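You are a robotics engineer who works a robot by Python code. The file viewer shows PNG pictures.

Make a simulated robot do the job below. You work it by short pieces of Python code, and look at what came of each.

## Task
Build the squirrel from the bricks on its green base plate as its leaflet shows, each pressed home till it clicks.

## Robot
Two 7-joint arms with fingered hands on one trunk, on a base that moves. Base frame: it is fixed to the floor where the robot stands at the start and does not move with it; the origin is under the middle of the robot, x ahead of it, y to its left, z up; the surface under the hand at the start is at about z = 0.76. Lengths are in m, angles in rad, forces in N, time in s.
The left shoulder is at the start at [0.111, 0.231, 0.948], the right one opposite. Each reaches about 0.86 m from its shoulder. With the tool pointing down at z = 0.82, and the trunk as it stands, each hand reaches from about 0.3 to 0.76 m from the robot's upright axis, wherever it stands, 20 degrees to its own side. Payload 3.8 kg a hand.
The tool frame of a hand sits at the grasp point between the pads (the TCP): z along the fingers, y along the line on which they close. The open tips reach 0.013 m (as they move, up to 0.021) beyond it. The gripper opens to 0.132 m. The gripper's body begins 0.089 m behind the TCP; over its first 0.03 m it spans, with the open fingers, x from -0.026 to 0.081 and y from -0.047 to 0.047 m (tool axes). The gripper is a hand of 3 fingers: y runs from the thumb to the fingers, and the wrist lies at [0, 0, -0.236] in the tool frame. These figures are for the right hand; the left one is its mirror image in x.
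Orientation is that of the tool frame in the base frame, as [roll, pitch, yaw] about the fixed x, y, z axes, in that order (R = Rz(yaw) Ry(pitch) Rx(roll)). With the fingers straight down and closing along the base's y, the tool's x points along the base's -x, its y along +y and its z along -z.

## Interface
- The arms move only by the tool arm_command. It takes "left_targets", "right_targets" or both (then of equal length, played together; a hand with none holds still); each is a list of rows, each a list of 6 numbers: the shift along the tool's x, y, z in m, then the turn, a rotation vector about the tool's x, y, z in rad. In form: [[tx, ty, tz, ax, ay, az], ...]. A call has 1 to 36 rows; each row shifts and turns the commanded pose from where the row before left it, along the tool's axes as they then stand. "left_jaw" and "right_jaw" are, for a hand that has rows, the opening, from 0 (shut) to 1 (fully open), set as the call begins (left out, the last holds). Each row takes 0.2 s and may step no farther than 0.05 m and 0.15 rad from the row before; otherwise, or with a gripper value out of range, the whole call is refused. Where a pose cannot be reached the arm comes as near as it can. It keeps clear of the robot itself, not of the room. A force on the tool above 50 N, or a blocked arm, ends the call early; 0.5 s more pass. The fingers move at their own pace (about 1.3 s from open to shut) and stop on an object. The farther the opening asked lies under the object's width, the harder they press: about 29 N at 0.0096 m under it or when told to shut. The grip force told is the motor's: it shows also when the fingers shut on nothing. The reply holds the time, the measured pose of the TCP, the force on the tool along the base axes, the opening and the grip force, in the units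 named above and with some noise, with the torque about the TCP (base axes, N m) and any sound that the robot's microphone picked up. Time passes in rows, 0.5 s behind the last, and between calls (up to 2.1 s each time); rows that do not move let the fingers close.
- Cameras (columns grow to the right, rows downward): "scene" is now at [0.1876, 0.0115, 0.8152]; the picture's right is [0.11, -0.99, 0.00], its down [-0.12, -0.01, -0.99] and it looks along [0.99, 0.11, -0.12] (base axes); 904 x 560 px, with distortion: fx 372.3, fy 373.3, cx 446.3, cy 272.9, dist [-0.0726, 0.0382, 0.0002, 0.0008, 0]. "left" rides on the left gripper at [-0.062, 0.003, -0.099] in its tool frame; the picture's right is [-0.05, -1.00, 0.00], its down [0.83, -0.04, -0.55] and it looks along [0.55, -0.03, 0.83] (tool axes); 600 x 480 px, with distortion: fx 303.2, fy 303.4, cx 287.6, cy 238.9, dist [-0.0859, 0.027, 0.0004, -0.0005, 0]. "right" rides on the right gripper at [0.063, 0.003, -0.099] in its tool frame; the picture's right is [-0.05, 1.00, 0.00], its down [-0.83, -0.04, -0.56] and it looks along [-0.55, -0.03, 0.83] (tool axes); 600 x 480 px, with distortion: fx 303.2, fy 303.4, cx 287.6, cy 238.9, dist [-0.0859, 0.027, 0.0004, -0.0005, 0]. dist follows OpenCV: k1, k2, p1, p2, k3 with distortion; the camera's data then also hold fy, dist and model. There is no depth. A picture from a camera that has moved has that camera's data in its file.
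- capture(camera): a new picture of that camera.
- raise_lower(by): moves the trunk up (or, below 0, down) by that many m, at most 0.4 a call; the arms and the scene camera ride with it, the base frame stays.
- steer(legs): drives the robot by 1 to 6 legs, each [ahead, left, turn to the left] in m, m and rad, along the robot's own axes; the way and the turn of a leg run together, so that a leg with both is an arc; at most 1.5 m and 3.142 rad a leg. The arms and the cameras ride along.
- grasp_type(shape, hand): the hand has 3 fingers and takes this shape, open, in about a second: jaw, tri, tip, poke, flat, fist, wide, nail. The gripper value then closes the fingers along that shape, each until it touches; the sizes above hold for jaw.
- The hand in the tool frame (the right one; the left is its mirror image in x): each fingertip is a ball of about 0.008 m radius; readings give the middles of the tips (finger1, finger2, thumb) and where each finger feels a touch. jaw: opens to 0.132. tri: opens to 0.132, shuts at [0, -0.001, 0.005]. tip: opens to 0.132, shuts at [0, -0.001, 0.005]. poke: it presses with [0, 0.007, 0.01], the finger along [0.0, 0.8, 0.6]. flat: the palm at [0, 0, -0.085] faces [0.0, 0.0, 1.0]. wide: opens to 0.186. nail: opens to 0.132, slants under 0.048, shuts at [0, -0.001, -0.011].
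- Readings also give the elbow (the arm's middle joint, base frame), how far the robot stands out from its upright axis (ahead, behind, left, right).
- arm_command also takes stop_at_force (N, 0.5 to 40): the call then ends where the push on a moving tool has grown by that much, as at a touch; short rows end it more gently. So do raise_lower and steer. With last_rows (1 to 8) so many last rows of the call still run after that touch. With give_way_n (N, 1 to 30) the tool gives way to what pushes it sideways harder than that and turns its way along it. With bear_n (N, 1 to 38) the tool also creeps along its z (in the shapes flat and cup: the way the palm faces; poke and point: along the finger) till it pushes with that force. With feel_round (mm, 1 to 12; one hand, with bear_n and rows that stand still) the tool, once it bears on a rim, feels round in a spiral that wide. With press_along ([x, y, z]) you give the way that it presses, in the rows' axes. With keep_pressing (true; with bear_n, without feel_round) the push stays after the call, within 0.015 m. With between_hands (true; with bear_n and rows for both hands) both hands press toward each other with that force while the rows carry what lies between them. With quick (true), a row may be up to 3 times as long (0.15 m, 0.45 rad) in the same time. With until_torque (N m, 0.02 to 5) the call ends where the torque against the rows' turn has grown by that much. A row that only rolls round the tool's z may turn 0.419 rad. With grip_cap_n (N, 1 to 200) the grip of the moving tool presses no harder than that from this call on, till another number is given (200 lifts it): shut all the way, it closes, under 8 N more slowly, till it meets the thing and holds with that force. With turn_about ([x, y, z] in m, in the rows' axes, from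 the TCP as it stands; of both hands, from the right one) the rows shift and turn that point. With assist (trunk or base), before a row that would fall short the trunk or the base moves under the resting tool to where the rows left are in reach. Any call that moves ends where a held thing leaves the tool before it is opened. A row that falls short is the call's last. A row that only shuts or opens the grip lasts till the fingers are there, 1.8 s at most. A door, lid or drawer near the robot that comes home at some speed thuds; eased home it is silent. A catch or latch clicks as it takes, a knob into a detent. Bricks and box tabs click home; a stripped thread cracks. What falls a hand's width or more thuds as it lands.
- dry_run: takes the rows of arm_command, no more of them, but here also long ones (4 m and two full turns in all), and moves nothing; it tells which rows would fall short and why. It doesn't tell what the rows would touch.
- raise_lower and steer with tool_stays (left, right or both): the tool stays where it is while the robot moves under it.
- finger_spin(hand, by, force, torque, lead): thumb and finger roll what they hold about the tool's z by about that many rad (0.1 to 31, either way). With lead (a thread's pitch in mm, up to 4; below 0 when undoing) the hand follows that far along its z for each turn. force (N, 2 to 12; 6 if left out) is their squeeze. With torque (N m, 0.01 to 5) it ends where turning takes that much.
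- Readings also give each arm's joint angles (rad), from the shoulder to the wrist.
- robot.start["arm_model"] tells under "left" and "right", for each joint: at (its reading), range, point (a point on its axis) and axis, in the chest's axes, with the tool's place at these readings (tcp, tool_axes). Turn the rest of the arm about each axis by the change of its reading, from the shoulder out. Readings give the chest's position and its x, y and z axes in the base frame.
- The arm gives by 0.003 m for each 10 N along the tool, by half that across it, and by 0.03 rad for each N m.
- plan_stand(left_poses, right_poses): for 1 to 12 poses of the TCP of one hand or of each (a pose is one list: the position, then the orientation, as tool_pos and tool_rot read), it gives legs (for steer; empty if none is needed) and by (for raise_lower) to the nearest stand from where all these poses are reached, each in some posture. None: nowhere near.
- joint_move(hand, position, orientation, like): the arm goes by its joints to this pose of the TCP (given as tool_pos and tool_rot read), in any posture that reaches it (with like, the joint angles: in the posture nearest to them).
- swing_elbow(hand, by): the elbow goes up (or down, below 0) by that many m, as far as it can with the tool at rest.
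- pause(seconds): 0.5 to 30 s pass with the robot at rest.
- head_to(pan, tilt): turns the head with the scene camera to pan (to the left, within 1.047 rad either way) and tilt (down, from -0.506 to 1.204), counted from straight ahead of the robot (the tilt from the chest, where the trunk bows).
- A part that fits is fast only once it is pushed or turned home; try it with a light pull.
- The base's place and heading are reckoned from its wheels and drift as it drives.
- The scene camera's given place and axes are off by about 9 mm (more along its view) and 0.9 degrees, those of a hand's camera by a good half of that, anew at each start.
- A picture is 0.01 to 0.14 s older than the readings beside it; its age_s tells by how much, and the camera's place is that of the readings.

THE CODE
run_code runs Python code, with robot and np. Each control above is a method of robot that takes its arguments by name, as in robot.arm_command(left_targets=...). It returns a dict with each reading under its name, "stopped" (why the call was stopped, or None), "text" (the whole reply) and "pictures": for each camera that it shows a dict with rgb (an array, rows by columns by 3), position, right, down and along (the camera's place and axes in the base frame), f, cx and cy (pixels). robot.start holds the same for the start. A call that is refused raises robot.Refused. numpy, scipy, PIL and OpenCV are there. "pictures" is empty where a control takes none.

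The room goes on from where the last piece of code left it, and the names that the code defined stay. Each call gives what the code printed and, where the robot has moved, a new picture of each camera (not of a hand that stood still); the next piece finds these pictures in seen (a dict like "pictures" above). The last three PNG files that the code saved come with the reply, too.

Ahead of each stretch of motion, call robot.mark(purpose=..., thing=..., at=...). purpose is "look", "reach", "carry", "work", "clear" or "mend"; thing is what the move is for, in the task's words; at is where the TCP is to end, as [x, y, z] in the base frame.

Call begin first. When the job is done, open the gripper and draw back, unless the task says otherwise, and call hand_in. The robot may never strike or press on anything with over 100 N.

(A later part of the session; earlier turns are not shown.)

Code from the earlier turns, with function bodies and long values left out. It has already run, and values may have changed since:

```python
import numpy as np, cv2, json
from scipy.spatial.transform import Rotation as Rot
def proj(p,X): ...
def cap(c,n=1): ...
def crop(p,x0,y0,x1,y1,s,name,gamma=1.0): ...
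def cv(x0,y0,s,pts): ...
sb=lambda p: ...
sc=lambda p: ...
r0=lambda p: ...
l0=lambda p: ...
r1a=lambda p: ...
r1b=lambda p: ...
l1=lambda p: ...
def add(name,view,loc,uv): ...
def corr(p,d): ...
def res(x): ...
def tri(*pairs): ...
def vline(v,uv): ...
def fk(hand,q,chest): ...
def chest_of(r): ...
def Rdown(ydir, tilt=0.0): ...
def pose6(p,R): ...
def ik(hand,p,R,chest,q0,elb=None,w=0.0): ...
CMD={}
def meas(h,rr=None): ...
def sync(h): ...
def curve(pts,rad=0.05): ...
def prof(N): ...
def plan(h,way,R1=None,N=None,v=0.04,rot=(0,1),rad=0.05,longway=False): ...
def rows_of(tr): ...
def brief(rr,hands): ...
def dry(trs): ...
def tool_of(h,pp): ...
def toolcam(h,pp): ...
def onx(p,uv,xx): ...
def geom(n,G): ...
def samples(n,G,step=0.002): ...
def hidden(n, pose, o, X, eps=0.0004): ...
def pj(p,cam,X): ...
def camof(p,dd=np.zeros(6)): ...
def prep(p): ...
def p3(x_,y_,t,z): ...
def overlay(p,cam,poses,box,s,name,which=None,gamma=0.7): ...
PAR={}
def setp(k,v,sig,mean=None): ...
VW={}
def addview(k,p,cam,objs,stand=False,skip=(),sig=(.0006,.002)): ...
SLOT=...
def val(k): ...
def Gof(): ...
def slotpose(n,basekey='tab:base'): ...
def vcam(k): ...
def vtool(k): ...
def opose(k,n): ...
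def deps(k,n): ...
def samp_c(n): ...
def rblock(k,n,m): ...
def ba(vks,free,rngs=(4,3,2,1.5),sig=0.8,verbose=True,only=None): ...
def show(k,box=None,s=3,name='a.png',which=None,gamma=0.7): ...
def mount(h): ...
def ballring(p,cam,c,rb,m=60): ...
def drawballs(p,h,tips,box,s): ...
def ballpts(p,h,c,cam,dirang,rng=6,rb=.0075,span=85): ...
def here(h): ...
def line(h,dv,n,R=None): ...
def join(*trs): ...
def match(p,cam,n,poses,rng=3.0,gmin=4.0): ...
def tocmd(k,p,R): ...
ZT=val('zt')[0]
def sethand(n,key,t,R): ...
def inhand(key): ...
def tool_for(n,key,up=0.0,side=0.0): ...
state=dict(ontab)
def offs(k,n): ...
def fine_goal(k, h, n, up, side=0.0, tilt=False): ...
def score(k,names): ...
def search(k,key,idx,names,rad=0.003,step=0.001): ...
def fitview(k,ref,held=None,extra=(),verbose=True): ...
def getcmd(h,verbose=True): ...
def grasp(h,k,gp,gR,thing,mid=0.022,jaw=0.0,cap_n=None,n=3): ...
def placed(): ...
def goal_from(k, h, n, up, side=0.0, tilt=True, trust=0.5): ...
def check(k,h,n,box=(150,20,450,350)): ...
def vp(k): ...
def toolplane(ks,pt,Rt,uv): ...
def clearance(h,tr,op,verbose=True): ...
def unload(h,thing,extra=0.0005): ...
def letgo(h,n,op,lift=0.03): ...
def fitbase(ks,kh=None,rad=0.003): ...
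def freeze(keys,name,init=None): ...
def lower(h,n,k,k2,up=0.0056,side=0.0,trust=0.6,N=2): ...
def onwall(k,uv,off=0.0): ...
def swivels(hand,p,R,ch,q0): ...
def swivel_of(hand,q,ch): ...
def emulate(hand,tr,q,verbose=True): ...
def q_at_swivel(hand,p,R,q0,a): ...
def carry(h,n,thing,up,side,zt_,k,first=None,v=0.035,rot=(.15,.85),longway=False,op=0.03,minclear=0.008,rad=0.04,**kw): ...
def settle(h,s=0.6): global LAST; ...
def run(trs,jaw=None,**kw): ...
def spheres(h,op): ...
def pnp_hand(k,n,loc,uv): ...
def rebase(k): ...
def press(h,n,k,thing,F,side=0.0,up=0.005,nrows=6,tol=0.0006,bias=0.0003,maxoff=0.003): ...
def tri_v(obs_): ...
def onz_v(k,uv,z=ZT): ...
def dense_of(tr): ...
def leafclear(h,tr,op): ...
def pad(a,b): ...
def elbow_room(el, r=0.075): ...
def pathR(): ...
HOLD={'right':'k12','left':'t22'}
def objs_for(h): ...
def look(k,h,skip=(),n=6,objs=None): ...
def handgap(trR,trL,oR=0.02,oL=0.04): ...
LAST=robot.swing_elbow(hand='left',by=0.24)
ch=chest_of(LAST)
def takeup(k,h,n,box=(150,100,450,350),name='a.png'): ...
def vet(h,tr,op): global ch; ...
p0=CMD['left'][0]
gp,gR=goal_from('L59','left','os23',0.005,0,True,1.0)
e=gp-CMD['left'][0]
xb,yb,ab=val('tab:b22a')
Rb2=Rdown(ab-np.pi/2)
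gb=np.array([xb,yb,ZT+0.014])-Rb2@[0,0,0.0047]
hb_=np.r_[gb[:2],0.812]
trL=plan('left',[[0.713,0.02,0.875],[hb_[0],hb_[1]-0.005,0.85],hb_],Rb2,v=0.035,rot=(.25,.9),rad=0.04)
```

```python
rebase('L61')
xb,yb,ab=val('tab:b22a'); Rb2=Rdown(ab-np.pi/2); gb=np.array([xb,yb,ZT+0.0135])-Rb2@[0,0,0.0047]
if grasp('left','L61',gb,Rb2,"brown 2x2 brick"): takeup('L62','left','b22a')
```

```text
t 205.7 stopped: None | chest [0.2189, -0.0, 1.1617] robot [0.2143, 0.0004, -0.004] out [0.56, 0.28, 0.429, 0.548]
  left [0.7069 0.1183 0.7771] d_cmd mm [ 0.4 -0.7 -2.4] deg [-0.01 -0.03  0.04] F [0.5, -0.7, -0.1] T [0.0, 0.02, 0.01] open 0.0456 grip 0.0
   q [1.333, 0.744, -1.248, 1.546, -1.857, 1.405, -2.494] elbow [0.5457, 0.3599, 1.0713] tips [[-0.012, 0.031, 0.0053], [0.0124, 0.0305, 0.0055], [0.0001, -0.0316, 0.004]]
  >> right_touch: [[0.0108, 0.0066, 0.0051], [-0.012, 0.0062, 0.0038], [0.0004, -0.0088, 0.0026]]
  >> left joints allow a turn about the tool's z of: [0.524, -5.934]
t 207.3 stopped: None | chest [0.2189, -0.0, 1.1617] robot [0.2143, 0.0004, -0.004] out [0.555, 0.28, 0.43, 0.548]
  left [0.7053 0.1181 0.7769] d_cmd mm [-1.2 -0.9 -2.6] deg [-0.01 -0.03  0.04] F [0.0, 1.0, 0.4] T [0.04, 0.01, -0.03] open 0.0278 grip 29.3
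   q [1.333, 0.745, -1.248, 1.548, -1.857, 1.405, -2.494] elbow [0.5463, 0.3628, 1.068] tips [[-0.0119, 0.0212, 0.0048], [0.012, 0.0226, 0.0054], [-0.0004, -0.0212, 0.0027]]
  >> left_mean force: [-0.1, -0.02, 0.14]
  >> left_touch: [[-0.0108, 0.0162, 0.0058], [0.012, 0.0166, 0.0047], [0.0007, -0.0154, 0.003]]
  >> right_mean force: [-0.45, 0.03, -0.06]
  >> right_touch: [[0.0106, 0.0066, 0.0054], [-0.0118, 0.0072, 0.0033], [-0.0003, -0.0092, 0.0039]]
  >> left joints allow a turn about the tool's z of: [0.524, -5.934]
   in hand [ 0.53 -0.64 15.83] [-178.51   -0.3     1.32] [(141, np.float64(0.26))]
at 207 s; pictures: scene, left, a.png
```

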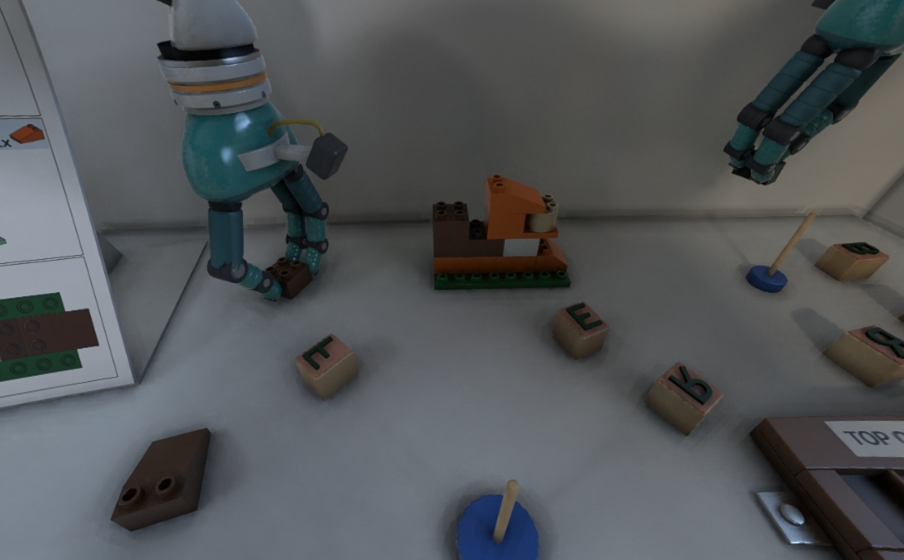

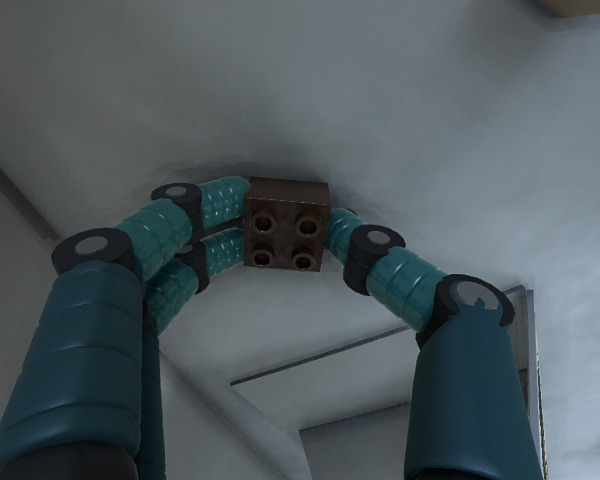

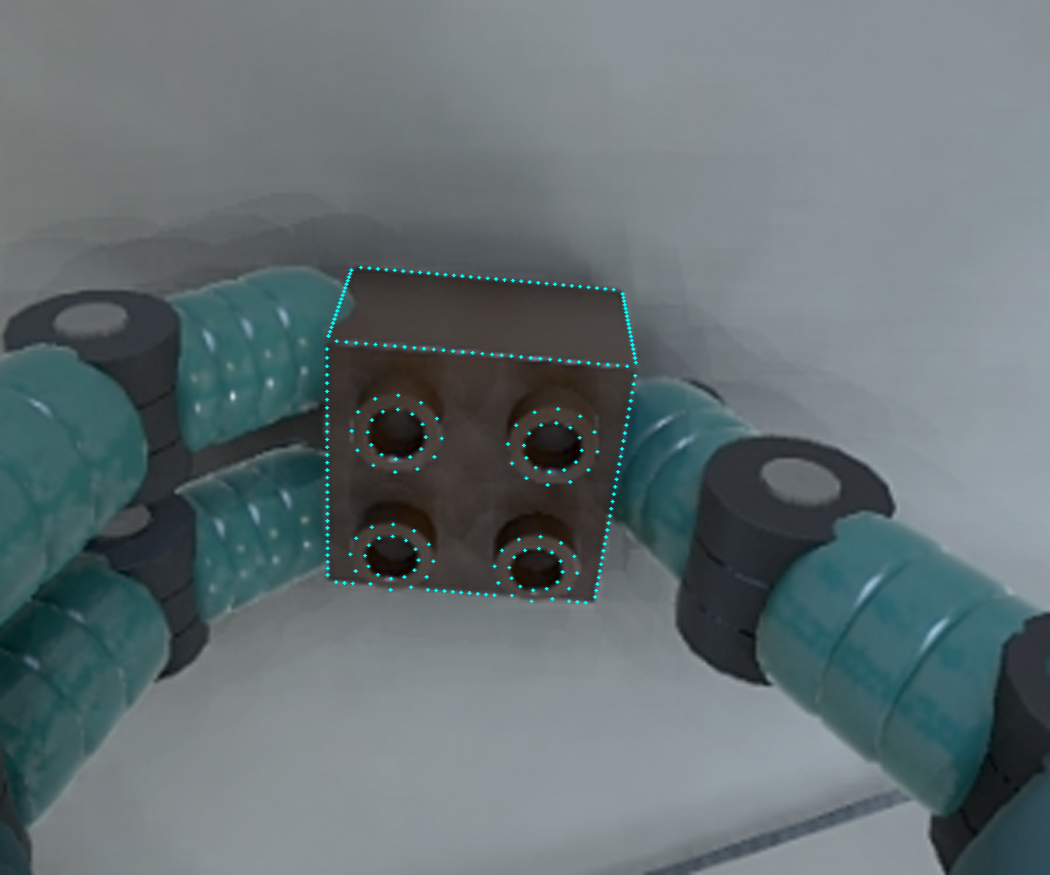

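```python
CMD['left']=(getcmd('left'),CMD['left'][1])
gp,gR=tool_for('b22a',state['b22a'],0.0075,0); p0=CMD['left'][0]; print(gp,np.degrees(np.arctan2(gR[1,1],gR[0,1])))
trL=plan('left',[[p0[0],p0[1]-0.005,0.83],[0.713,0.03,0.872],[gp[0],gp[1],0.872],gp],gR,v=0.03,rot=(.15,.8),rad=0.03); trL+=[trL[-1]]
if vet('left',trL,0.03):
    robot.mark(purpose="carry", thing="brown 2x2 brick", at=[float(v) for v in tool_for('b22a',state['b22a'])[0]])
    rr=run({'left':trL}); settle('left',0.5)
    look('L63','left'); VW['L63']['cmd']=meas('left'); fitview('L63',placed(),'b22a'); show('L63',(150,0,450,330),3.4,'a.png')
```

```text
aim left [0.7069 0.1181 0.7772] - tracked mm [ 0.4 -0.8 -2.3]
[ 0.7185 -0.0358  0.8486] -2.6579487656500227
clear mm: back wall 26 right wall 447 sticks 171 rows 12
leaflet clear mm 49 end 204
hand gap mm 147
  end q [ 1.56  0.38 -1.21  1.28 -1.83  1.54 -1.98] elbow [0.579 0.231 1.099] swivel -10 min elbow-wall mm 720 end 720
     [ 1.33  0.38 -1.25  1.28 -1.86  1.4  -2.5 ] [ 1.57  0.76 -1.18  1.6  -1.79  1.58 -1.97]
every row is in reach
t 210.1 stopped: None | chest [0.2189, -0.0, 1.1617] robot [0.2143, 0.0004, -0.004] out [0.565, 0.28, 0.315, 0.548]
  left [ 0.7194 -0.0373  0.8487] d_cmd mm [ 0.9 -1.5  0.1] deg [0.03 0.15 0.31] F [-0.2, -1.0, 0.1] T [-0.03, -0.01, -0.01] open 0.0277 grip 29.1
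   q [1.566, 0.379, -1.218, 1.281, -1.817, 1.534, -1.976] elbow [0.58, 0.2297, 1.0999] tips [[-0.0119, 0.0212, 0.0048], [0.012, 0.0226, 0.0054], [-0.0004, -0.0212, 0.0027]]
  >> left_touch: [[-0.0116, 0.0162, 0.0043], [0.0119, 0.0167, 0.0062], [0.0, -0.0149, 0.0025]]
  >> right_touch: [[0.0109, 0.0068, 0.005], [-0.0124, 0.0072, 0.0041], [-0.0001, -0.0092, 0.0032]]
  >> left joints allow a turn about the tool's z of: [1.047, -5.236]
L63 os23:107,0.24 b22a:139,0.25 b22b:48,0.57 base:160,0.25
   vision-cmd mm [-0.09  1.76  1.61] deg [-0.19 -0.01 -0.11]
   in hand [ 0.62 -0.78 15.66] [-178.23    0.36    1.09]
L63 b22a off (u,v,z) mm [ 0.17 -0.52  9.53] deg [ 0.4  -0.47  0.45]
at 211 s; pictures: scene, left, a.png
```

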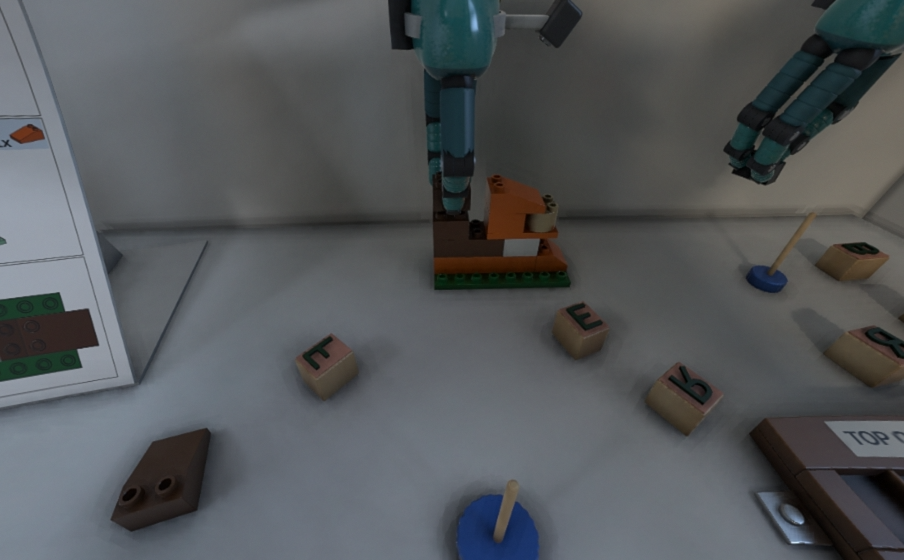

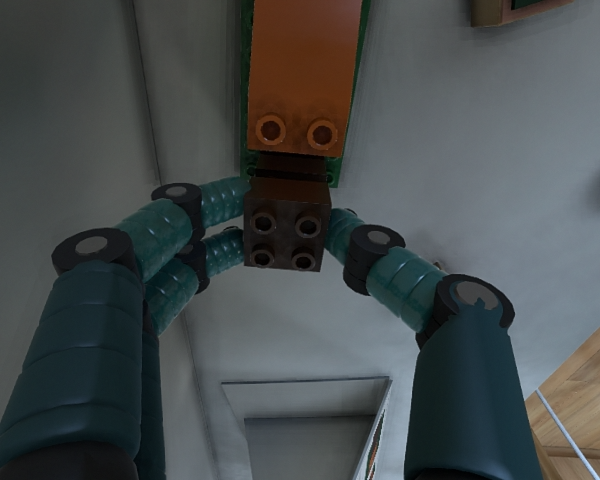

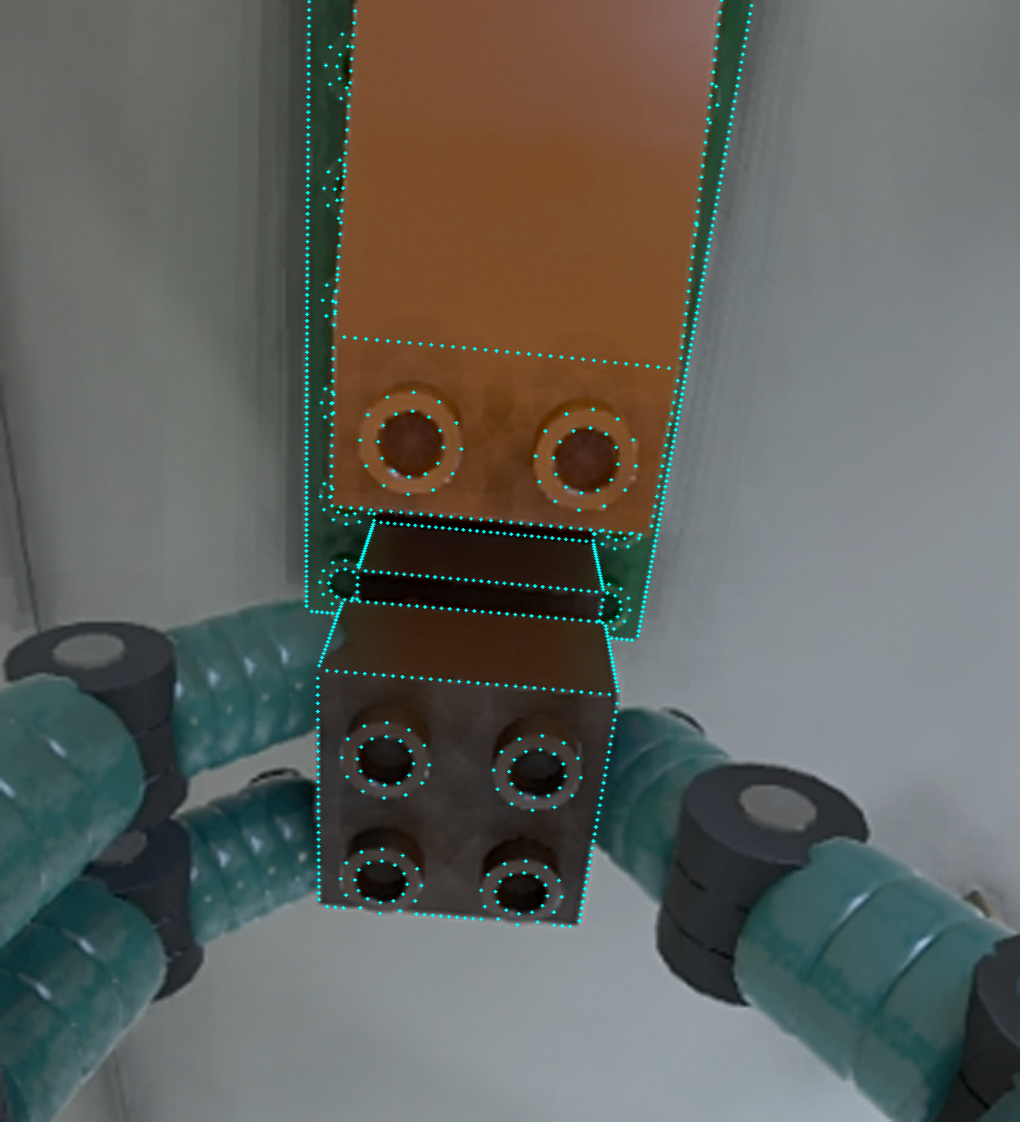

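```python
rebase('L63'); lower('left','b22a','L63','L64',up=0.0056,trust=1.0,N=2)
gp,gR=goal_from('L64','left','b22a',0.005,0,True,1.0); e=gp-CMD['left'][0]; print(e)
if np.linalg.norm(e[:2])<0.0015:
    ok=press('left','b22a','L64',"brown 2x2 brick",19,bias=0.0001); print(ok)
    check('L65','left','b22a',(150,0,450,330))
```

```text
t 211.3 stopped: None | chest [0.2189, -0.0, 1.1617] robot [0.2143, 0.0004, -0.004] out [0.563, 0.28, 0.316, 0.548]
  left [ 0.7173 -0.0356  0.8454] d_cmd mm [-1.3  0.1 -1.2] deg [ 0.1  -0.11 -0.01] F [0.7, -0.7, 0.2] T [0.0, -0.01, -0.03] open 0.0277 grip 29.1
   q [1.553, 0.389, -1.222, 1.304, -1.826, 1.518, -1.976] elbow [0.5777, 0.2351, 1.0979] tips [[-0.0119, 0.0212, 0.0048], [0.012, 0.0226, 0.0054], [-0.0004, -0.0212, 0.0027]]
  >> left_touch: [[-0.0114, 0.016, 0.0051], [0.0109, 0.0174, 0.0049], [0.0003, -0.0151, 0.0031]]
  >> right_touch: [[0.0107, 0.0072, 0.0052], [-0.0119, 0.0071, 0.0044], [0.0002, -0.0084, 0.003]]
  >> left joints allow a turn about the tool's z of: [1.047, -5.411]
L64 os23:108,0.25 b22a:139,0.27 b22b:48,0.49 base:148,0.24
   vision-cmd mm [-0.58  0.84 -0.81] deg [-0.11 -0.   -0.13]
   in hand [ 0.55 -0.72 15.55] [-178.39    0.36    1.13]
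L64 b22a off (u,v,z) mm [0.7  0.57 4.9 ] deg [-0.17  0.1  -0.18]
[ 0.0006 -0.0008  0.0001]
t 211.7 stopped: None | chest [0.2189, -0.0, 1.1617] robot [0.2143, 0.0004, -0.004] out [0.564, 0.28, 0.316, 0.548]
  left [ 0.7186 -0.0355  0.8444] d_cmd mm [-0.5  0.9 -2.3] deg [-0.02 -0.27 -0.19] F [0.2, 0.3, 0.5] T [0.0, 0.02, 0.01] open 0.0277 grip 28.8
   q [1.555, 0.386, -1.222, 1.295, -1.826, 1.517, -1.979] elbow [0.5787, 0.2322, 1.097] tips [[-0.0119, 0.0212, 0.0048], [0.012, 0.0226, 0.0054], [-0.0004, -0.0212, 0.0027]]
  >> left_touch: [[-0.0112, 0.0164, 0.0058], [0.0124, 0.0177, 0.0044], [0.0003, -0.0149, 0.0032]]
  >> right_touch: [[0.0119, 0.0063, 0.0047], [-0.012, 0.0081, 0.0043], [0.0, -0.009, 0.0025]]
  >> left joints allow a turn about the tool's z of: [1.047, -5.411]
t 213.3 stopped: None | chest [0.2178, 0.0004, 1.1613] robot [0.2143, 0.0004, -0.004] out [0.564, 0.28, 0.316, 0.547]
  left [ 0.7191 -0.038   0.8384] d_cmd mm [-0.  -1.6 -8.3] deg [-0.14 -0.49 -0.3 ] F [-2.4, 4.9, 18.9] T [0.04, 0.03, 0.02] open 0.0284 grip 29.1
   q [1.548, 0.377, -1.229, 1.281, -1.834, 1.503, -1.986] elbow [0.58, 0.2324, 1.0937] tips [[-0.0119, 0.0212, 0.0048], [0.0118, 0.0218, 0.0043], [-0.0001, -0.0198, 0.0024]]
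  >> left_mean force: [-1.14, 2.72, 12.7]
  >> left_touch: [[-0.0112, 0.0157, 0.0049], [0.0115, 0.0171, 0.0048], [0.0003, -0.0154, 0.0035]]
  >> right_mean force: [0.01, -0.11, -0.09]
  >> right_touch: [[0.0121, 0.0073, 0.0052], [-0.0112, 0.007, 0.0036], [0.0004, -0.0095, 0.0034]]
  >> left joints allow a turn about the tool's z of: [1.047, -5.411]
  >> heard: click
True
L65 os23:66,0.50 b22a:132,0.24 base:107,0.26
   vision-cmd mm [-0.72 -1.79  0.91] deg [0.01 0.06 0.03]
   in hand [ 0.79 -0.81 14.29] [-178.13    0.97    1.  ]
L65 b22a off (u,v,z) mm [-3.87 -0.09 -0.32] deg [-0.17 -0.62  0.02]
at 213 s; pictures: scene, left, a.png
```

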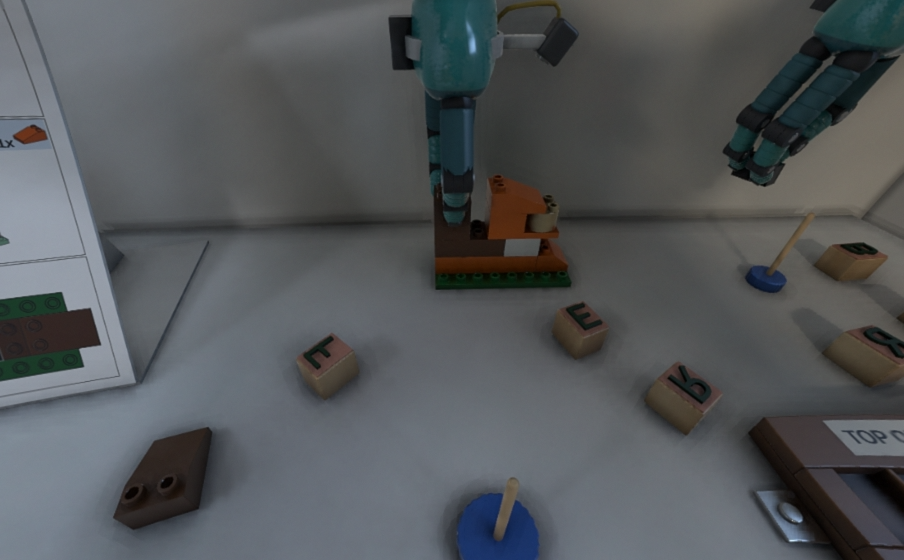

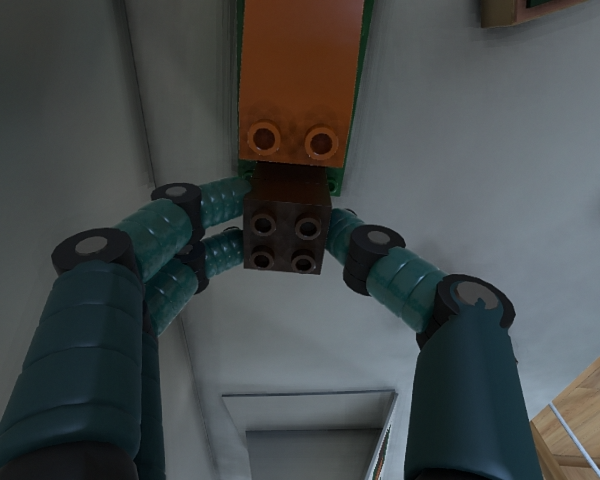

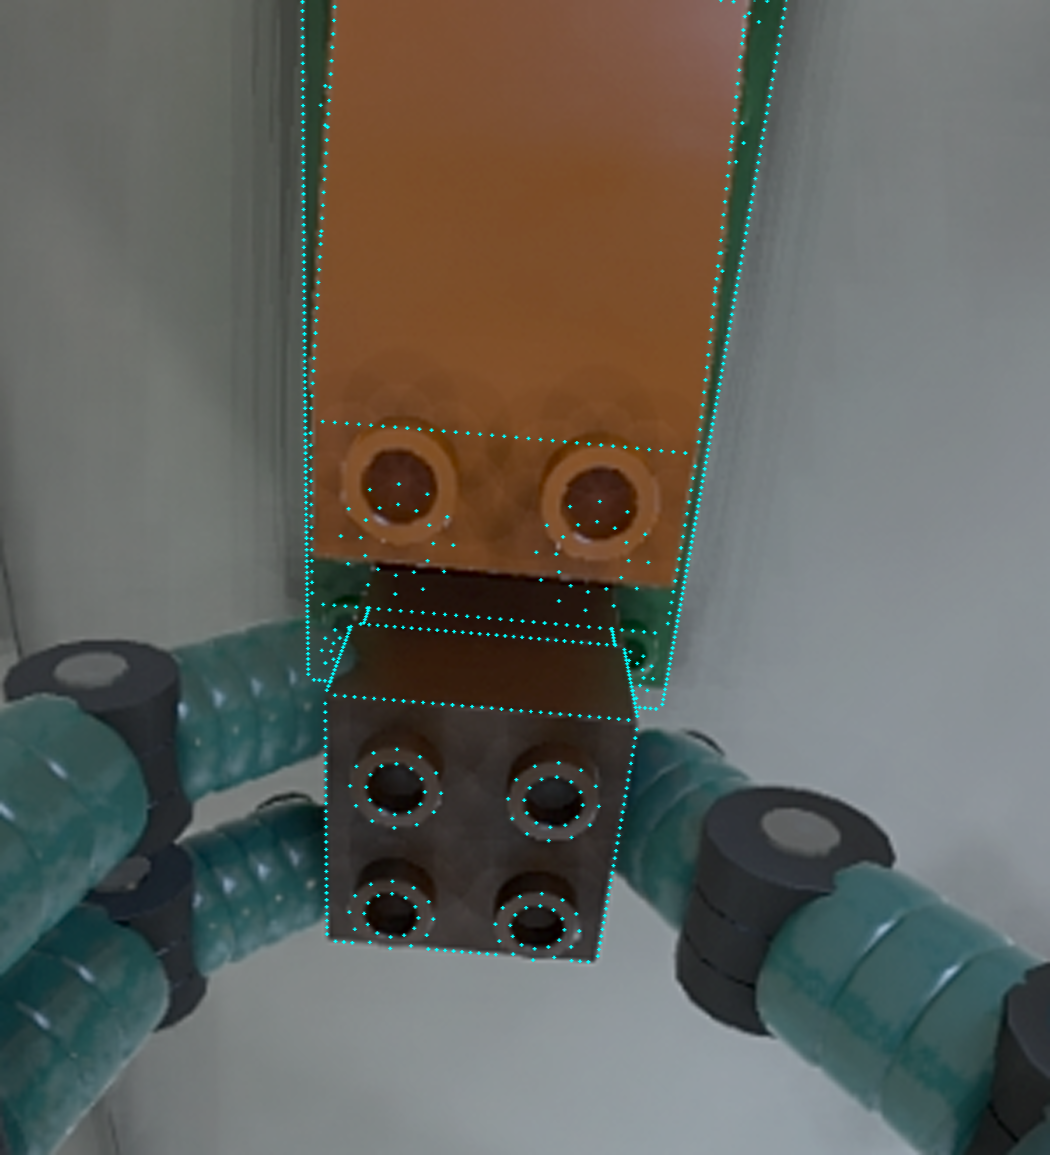

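```python
VW['L65']['cmd']=(meas('left')[0]+[0,0.002,0],meas('left')[1]); fitview('L65',placed(),'b22a'); show('L65',(150,0,450,330),3.4,'a.png')
```

```text
L65 os23:108,0.27 b22a:133,0.24 b22b:41,0.77 base:128,0.22
   vision-cmd mm [-0.38  0.41  1.32] deg [-0.04  0.06  0.01]
   in hand [ 0.81 -0.82 14.31] [-178.1     0.99    1.  ]
L65 b22a off (u,v,z) mm [ 0.34 -0.13  0.08] deg [-0.15 -0.58  0.  ]
at 213 s; pictures: a.png
```

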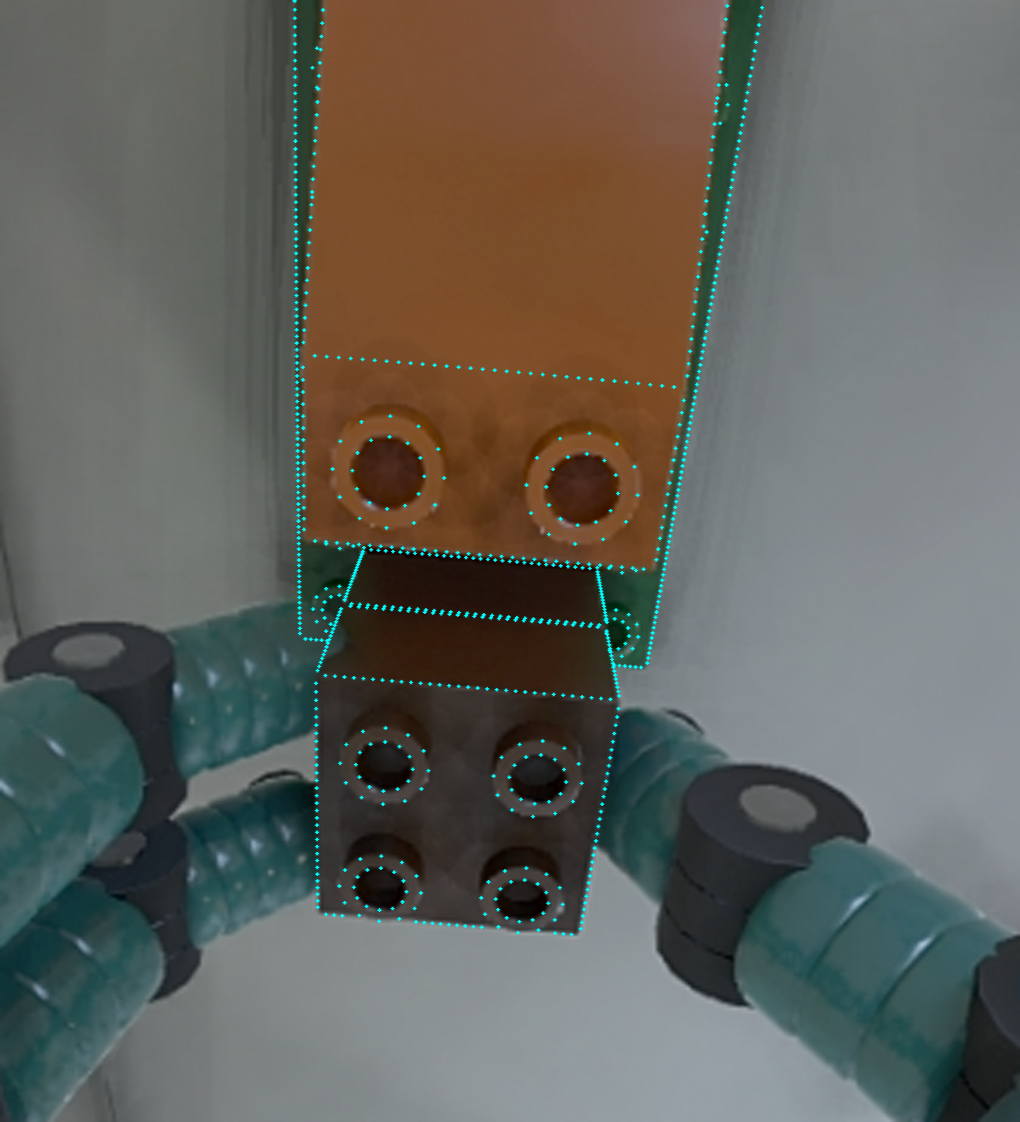

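```python
unload('left',"brown 2x2 brick"); letgo('left','b22a',0.046); HOLD['left']=None
look('S66','scene'); fitbase('S66')
xs,ys,as_=val('tab:bs23'); us=np.array([np.cos(as_),np.sin(as_),0]); Rs2=Rdown(as_+np.pi/2)
gs=np.array([xs,ys,ZT+0.0115])-0.008*us-Rs2@[0,0,0.0047]; hs_=np.r_[gs[:2],0.810]
trL=plan('left',[[0.67,0.02,0.872],[hs_[0]+0.02,hs_[1]-0.02,0.85],hs_],Rs2,v=0.035,rot=(.12,.9),rad=0.04)
print(vet('left',trL,0.046))
SLOT['k12']=(4,4,1,np.pi)
gp,gR=tool_for('k12',state['k12'],0.008,0); print(gp,np.degrees(np.arctan2(gR[1,1],gR[0,1])),-gR[:,2])
trR=plan('right',[[0.718,-0.25,0.897],[gp[0],gp[1],0.90],gp],gR,v=0.028,rot=(.1,.8),rad=0.03); trR+=[trR[-1]]
trR=[trR[0]]*max(len(trL)-len(trR),0)+trR
clearance('right',trR,0.02); out=emulate('right',trR,LAST['right_joint angles']); print('room',round(min(elbow_room(e)[0] for _,e in out)*1000))
trR,trL=pad(trR,trL); handgap(trR,trL,0.02,0.046); dry({'right':trR,'left':trL})
```

```text
aim left [ 0.7182 -0.0369  0.829 ] - tracked mm [ -0.9  -0.5 -17.7]
t 214.1 stopped: None | chest [0.2207, 0.0002, 1.1604] robot [0.2143, 0.0004, -0.004] out [0.565, 0.28, 0.315, 0.548]
  left [ 0.7189 -0.038   0.8397] d_cmd mm [-0.2 -1.6  0.8] deg [-0.02 -0.38 -0.3 ] F [-0.5, -1.0, 1.7] T [0.05, 0.0, 0.0] open 0.028 grip 28.9
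   q [1.552, 0.38, -1.23, 1.286, -1.831, 1.506, -1.981] elbow [0.5788, 0.2334, 1.0966] tips [[-0.0122, 0.0219, 0.004], [0.0122, 0.022, 0.0039], [-0.0001, -0.0198, 0.0024]]
  >> left_touch: [[-0.0106, 0.0168, 0.005], [0.0119, 0.0171, 0.0055], [-0.0005, -0.0147, 0.0032]]
  >> right_touch: [[0.0111, 0.0068, 0.0052], [-0.0117, 0.0067, 0.0046], [-0.0001, -0.0093, 0.0031]]
  >> left joints allow a turn about the tool's z of: [1.047, -5.411]
t 216.1 stopped: None | chest [0.2207, 0.0003, 1.1605] robot [0.2143, 0.0004, -0.004] out [0.57, 0.28, 0.316, 0.547]
  left [ 0.7188 -0.0372  0.8685] d_cmd mm [-0.3 -0.8 -0.4] deg [-0.02 -0.33 -0.19] F [0.2, -1.0, 0.5] T [0.05, -0.01, 0.02] open 0.0456 grip 0.1
   q [1.592, 0.4, -1.204, 1.312, -1.794, 1.55, -1.97] elbow [0.5844, 0.2344, 1.1131] tips [[-0.0117, 0.0312, 0.0055], [0.0127, 0.0311, 0.0054], [-0.0004, -0.0312, 0.0044]]
  >> right_touch: [[0.0111, 0.0073, 0.0052], [-0.0123, 0.0068, 0.0041], [0.0008, -0.009, 0.0028]]
  >> left joints allow a turn about the tool's z of: [1.047, -5.236]
base [ 0.7153 -0.0844  1.5028] moved [ 0.3 -1.3  1.3] S66/o26:90,0.26 S66/o22:58,0.68 S66/op24:78,0.31 S66/b24:82,0.26 S66/w22:47,0.19 S66/os23:135,0.35 S66/os22:75,0.32 S66/b22a:78,0.36 S66/b22b:25,0.20 S66/t22:50,0.37 S66/base:230,0.26
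clear mm: back wall 23 right wall 448 sticks 113 rows 19
leaflet clear mm 75 end 75
hand gap mm 154
  end q [ 1.05  0.95 -1.09  2.31 -2.01  1.63  0.15] elbow [0.482 0.443 1.04 ] swivel -12 min elbow-wall mm 725 end 927
     [ 1.05  0.4  -1.2   1.31 -2.01  1.55 -1.97] [ 1.59  0.95 -1.05  2.31 -1.79  1.68  0.16]
every row is in reach
True
[ 0.7148 -0.0759  0.8757] 82.83088518706369 [-0.2107 -0.0002  0.9775]
clear mm: back wall 38 right wall 176 sticks 41 rows 19
  end q [ 2.11  0.72 -2.05  1.77  1.63 -0.85 -0.02] elbow [ 0.564 -0.295  1.283] swivel 41 min elbow-wall mm 13 end 194
room 16
hand gap mm 154
every row is in reach
left fingertips at the last pose, as now bent (base frame): [[0.533, 0.18, 0.804], [0.509, 0.175, 0.805], [0.534, 0.116, 0.806]]
right fingertips at the last pose, as now bent (base frame): [[0.705, -0.063, 0.869], [0.729, -0.064, 0.874], [0.713, -0.089, 0.872]]
at 216 s; pictures: scene, left
```

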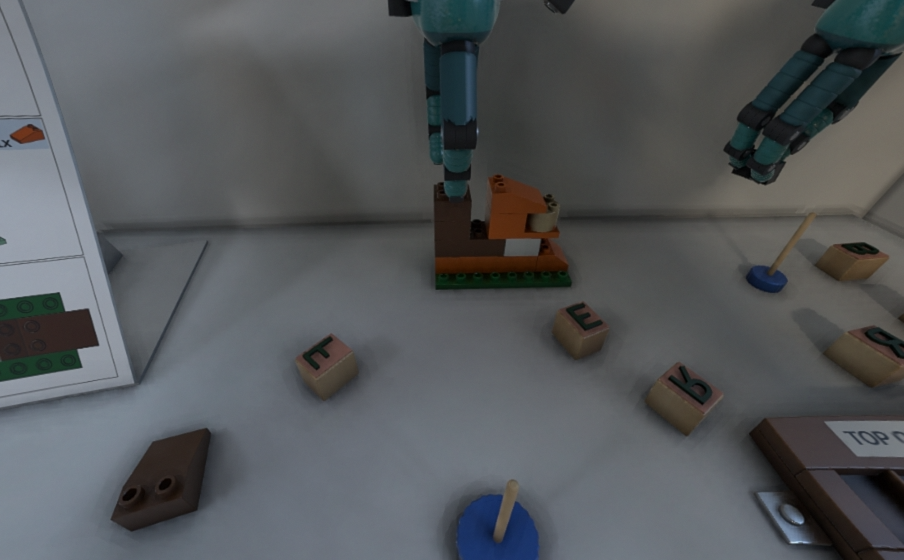

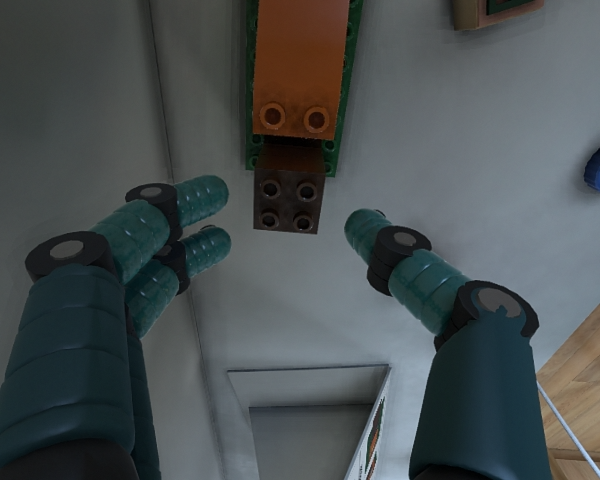

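```python
trL=plan('left',[[0.68,0.02,0.879],[hs_[0]+0.02,hs_[1]-0.02,0.85],hs_],Rs2,v=0.035,rot=(.12,.9),rad=0.04)
trR=plan('right',[[0.718,-0.25,0.897],[gp[0],gp[1],0.90],gp],gR,v=0.028,rot=(.1,.8),rad=0.03); trR+=[trR[-1]]
trR=[trR[0]]*max(len(trL)-len(trR),0)+trR; trR,trL=pad(trR,trL)
robot.mark(purpose="carry", thing="black 1x2 brick", at=[float(v) for v in tool_for('k12',state['k12'])[0]])
rr=run({'right':trR,'left':trL}); settle('right',0.5)
look('R67','right'); VW['R67']['cmd']=meas('right'); fitview('R67',placed(),'k12'); show('R67',(100,30,500,330),3,'a.png')
look('L67','left'); VW['L67']['cmd']=meas('left'); fitview('L67',['bs23']); show('L67',(130,0,470,340),3.2,'b.png')
```

```text
t 220.2 stopped: None | chest [0.2179, -0.0004, 1.1622] robot [0.2143, 0.0004, -0.004] out [0.524, 0.28, 0.511, 0.362]
  right [ 0.7139 -0.0756  0.8764] d_cmd mm [-0.9  0.3  0.7] deg [0.12 0.13 0.04] F [-0.4, -0.1, 0.0] T [0.01, -0.01, 0.0] open 0.0124 grip 29.1
   q [2.105, 0.716, -2.047, 1.763, 1.634, -0.855, -0.026] elbow [0.5632, -0.296, 1.2833] tips [[0.0121, 0.0124, 0.0047], [-0.0122, 0.0117, 0.0041], [-0.0004, -0.0139, 0.0027]]
  left [0.5283 0.1478 0.8109] d_cmd mm [0.4 0.6 0.9] deg [-0.01 -0.12 -0.02] F [0.6, -0.5, -0.1] T [0.01, 0.0, 0.0] open 0.0456 grip 0.2
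   q [1.042, 0.955, -1.08, 2.302, -2.012, 1.63, 0.134] elbow [0.4778, 0.444, 1.0389] tips [[-0.0117, 0.0312, 0.0055], [0.0127, 0.0311, 0.0054], [-0.0004, -0.0312, 0.0044]]
  >> right_touch: [[0.0106, 0.0073, 0.0054], [-0.0121, 0.0064, 0.0041], [0.0006, -0.0084, 0.0037]]
  >> left joints allow a turn about the tool's z of: [3.316, -2.967]
  >> right joints allow a turn about the tool's z of: [3.316, -2.967]
R67 o26:110,0.32 o22:32,0.33 op24:65,0.24 b24:93,0.24 k12:70,0.32 w22:47,0.21 os23:74,0.29 os22:57,0.38 b22a:118,0.28 b22b:42,0.34 t22:64,0.39 base:328,0.34
   vision-cmd mm [-1.19  0.84 -0.64] deg [ 0.09 -0.21 -0.14]
   in hand [ 2.02 -1.15 16.94] [167.89   0.68 -92.37]
R67 k12 off (u,v,z) mm [0.64 1.8  7.74] deg [ 0.04 -0.61 -1.08]
L67 bs23:129,0.25
   vision-cmd mm [-1.75  1.27  0.19] deg [-0.1   0.14 -0.02]
at 221 s; pictures: scene, right, left, a.png, b.png
```

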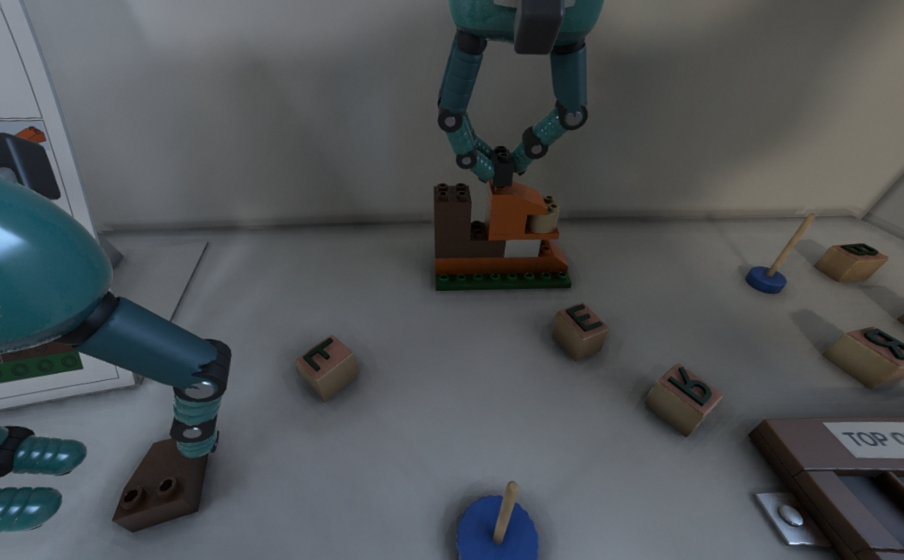

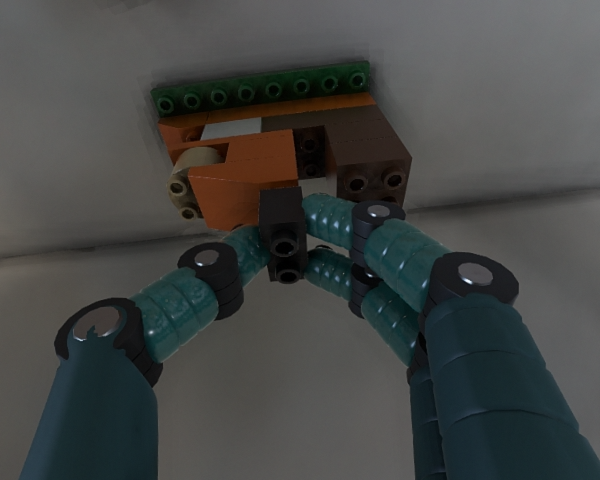

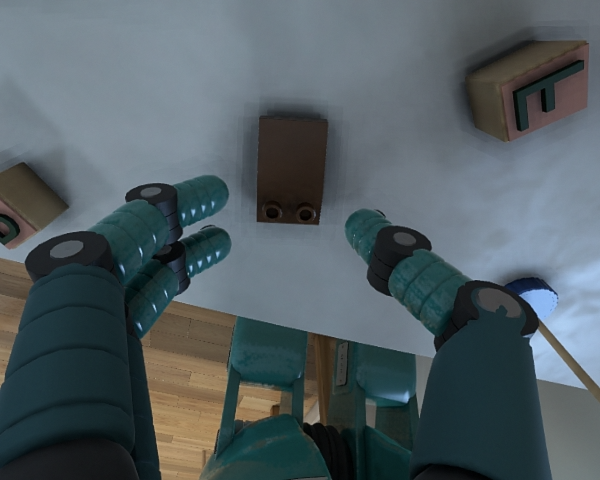

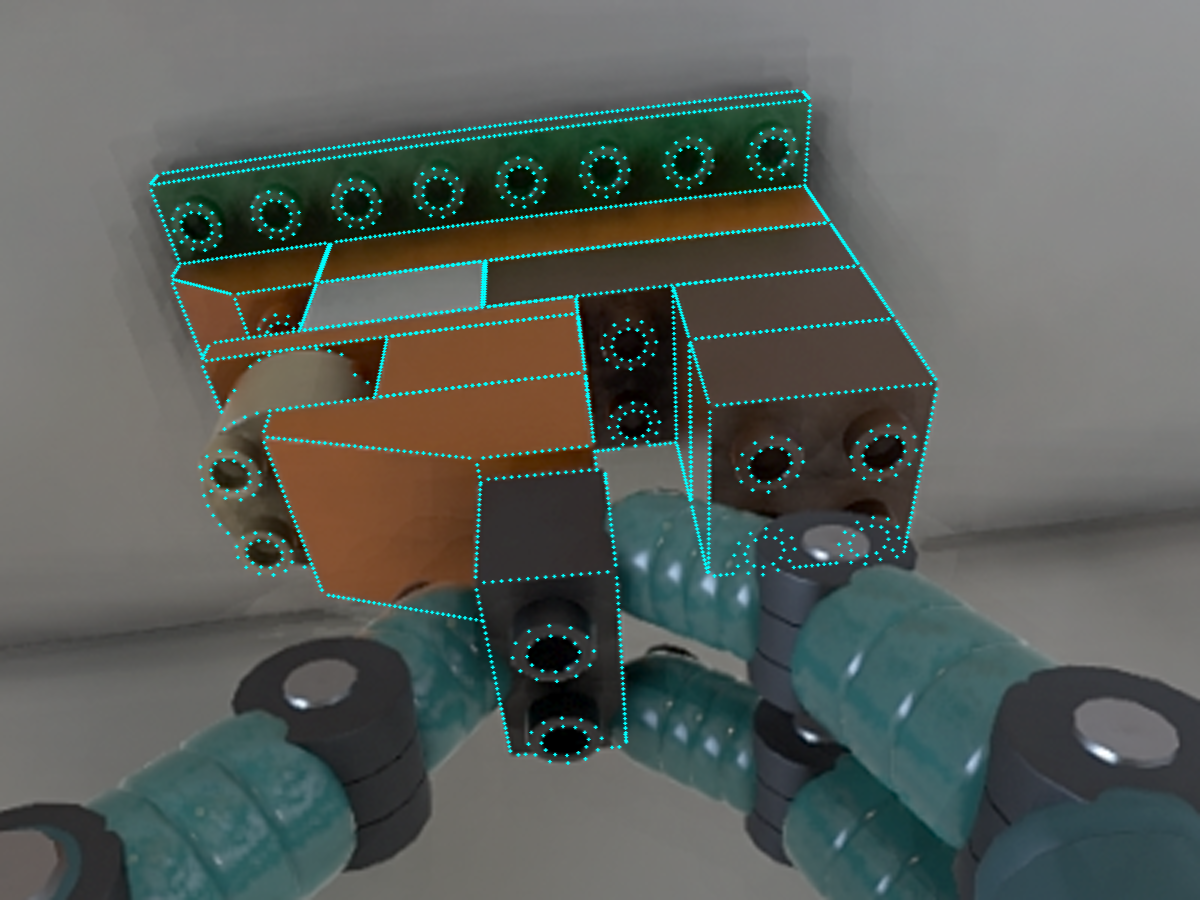

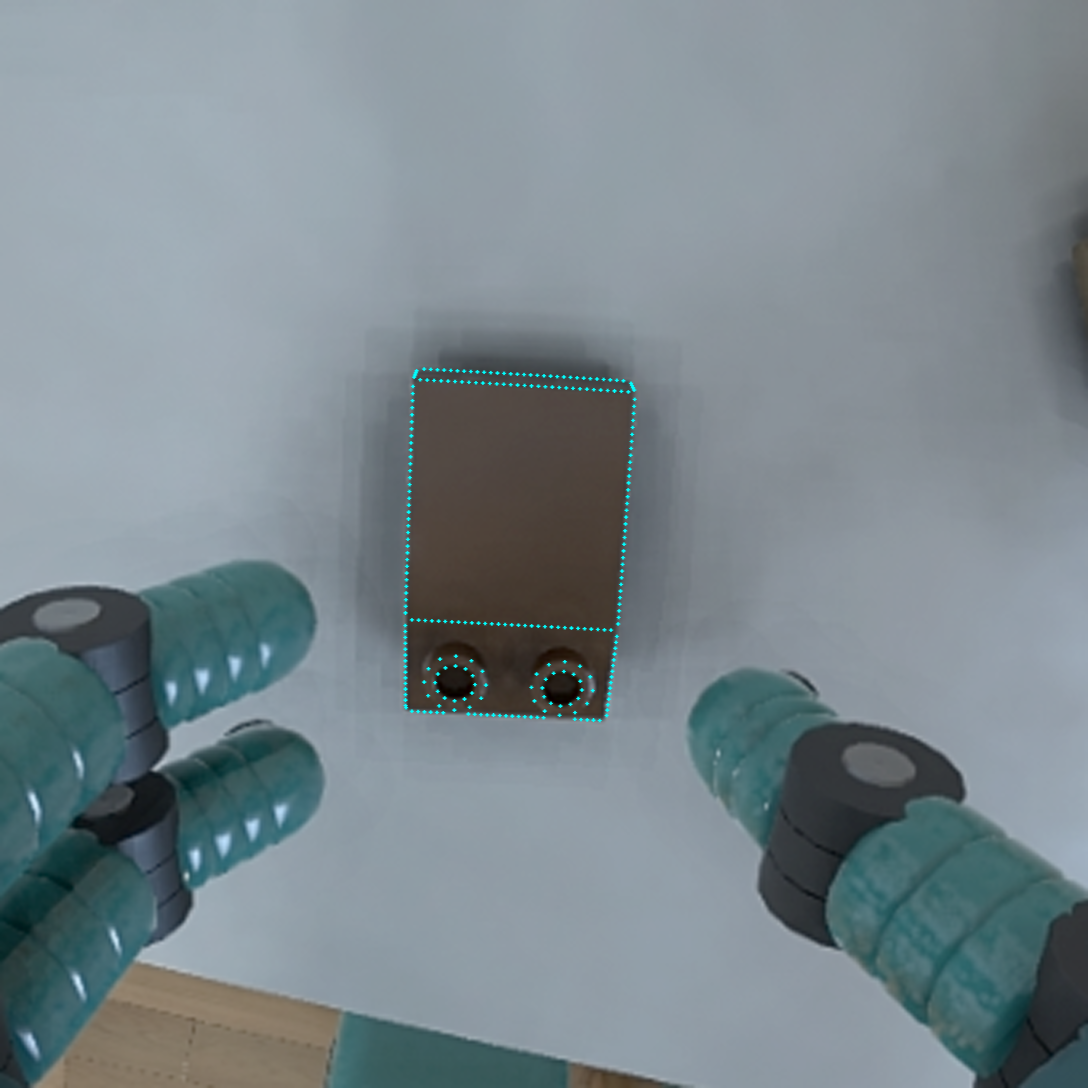

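```python
rebase('R67'); lower('right','k12','R67','R68',up=0.0056,trust=1.0,N=2); show('R68',(180,120,420,300),5,'a.png')
gp,gR=goal_from('R68','right','k12',0.005,0,True,1.0); e=gp-CMD['right'][0]; print(e)
```

```text
t 221.4 stopped: None | chest [0.218, -0.0005, 1.1621] robot [0.2143, 0.0004, -0.004] out [0.525, 0.28, 0.51, 0.36]
  right [ 0.7143 -0.0759  0.8747] d_cmd mm [-0.  -0.4  1.2] deg [-0.32  0.3  -0.08] F [-0.2, 0.9, -0.8] T [0.03, 0.0, 0.0] open 0.0124 grip 29.1
   q [2.101, 0.707, -2.047, 1.751, 1.637, -0.864, -0.049] elbow [0.5618, -0.2893, 1.2815] tips [[0.0121, 0.0124, 0.0047], [-0.0122, 0.0117, 0.0041], [-0.0004, -0.0139, 0.0027]]
  >> right_touch: [[0.0121, 0.0067, 0.0057], [-0.0123, 0.007, 0.0042], [0.0002, -0.009, 0.0024]]
  >> right joints allow a turn about the tool's z of: [3.316, -2.967]
R68 o26:109,0.32 o22:30,0.33 op24:69,0.24 b24:92,0.28 k12:69,0.25 w22:47,0.27 os23:71,0.25 os22:59,0.35 b22a:118,0.29 b22b:43,0.50 t22:60,0.41 base:332,0.38
   vision-cmd mm [-0.51  0.33  0.32] deg [-0.06  0.08 -0.25]
   in hand [ 2.08 -1.14 16.86] [167.99   0.73 -92.31]
R68 k12 off (u,v,z) mm [0.28 0.64 5.98] deg [-0.02  0.1  -0.32]
[ 0.0006 -0.0004 -0.001 ]
at 221 s; pictures: scene, a.png
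```

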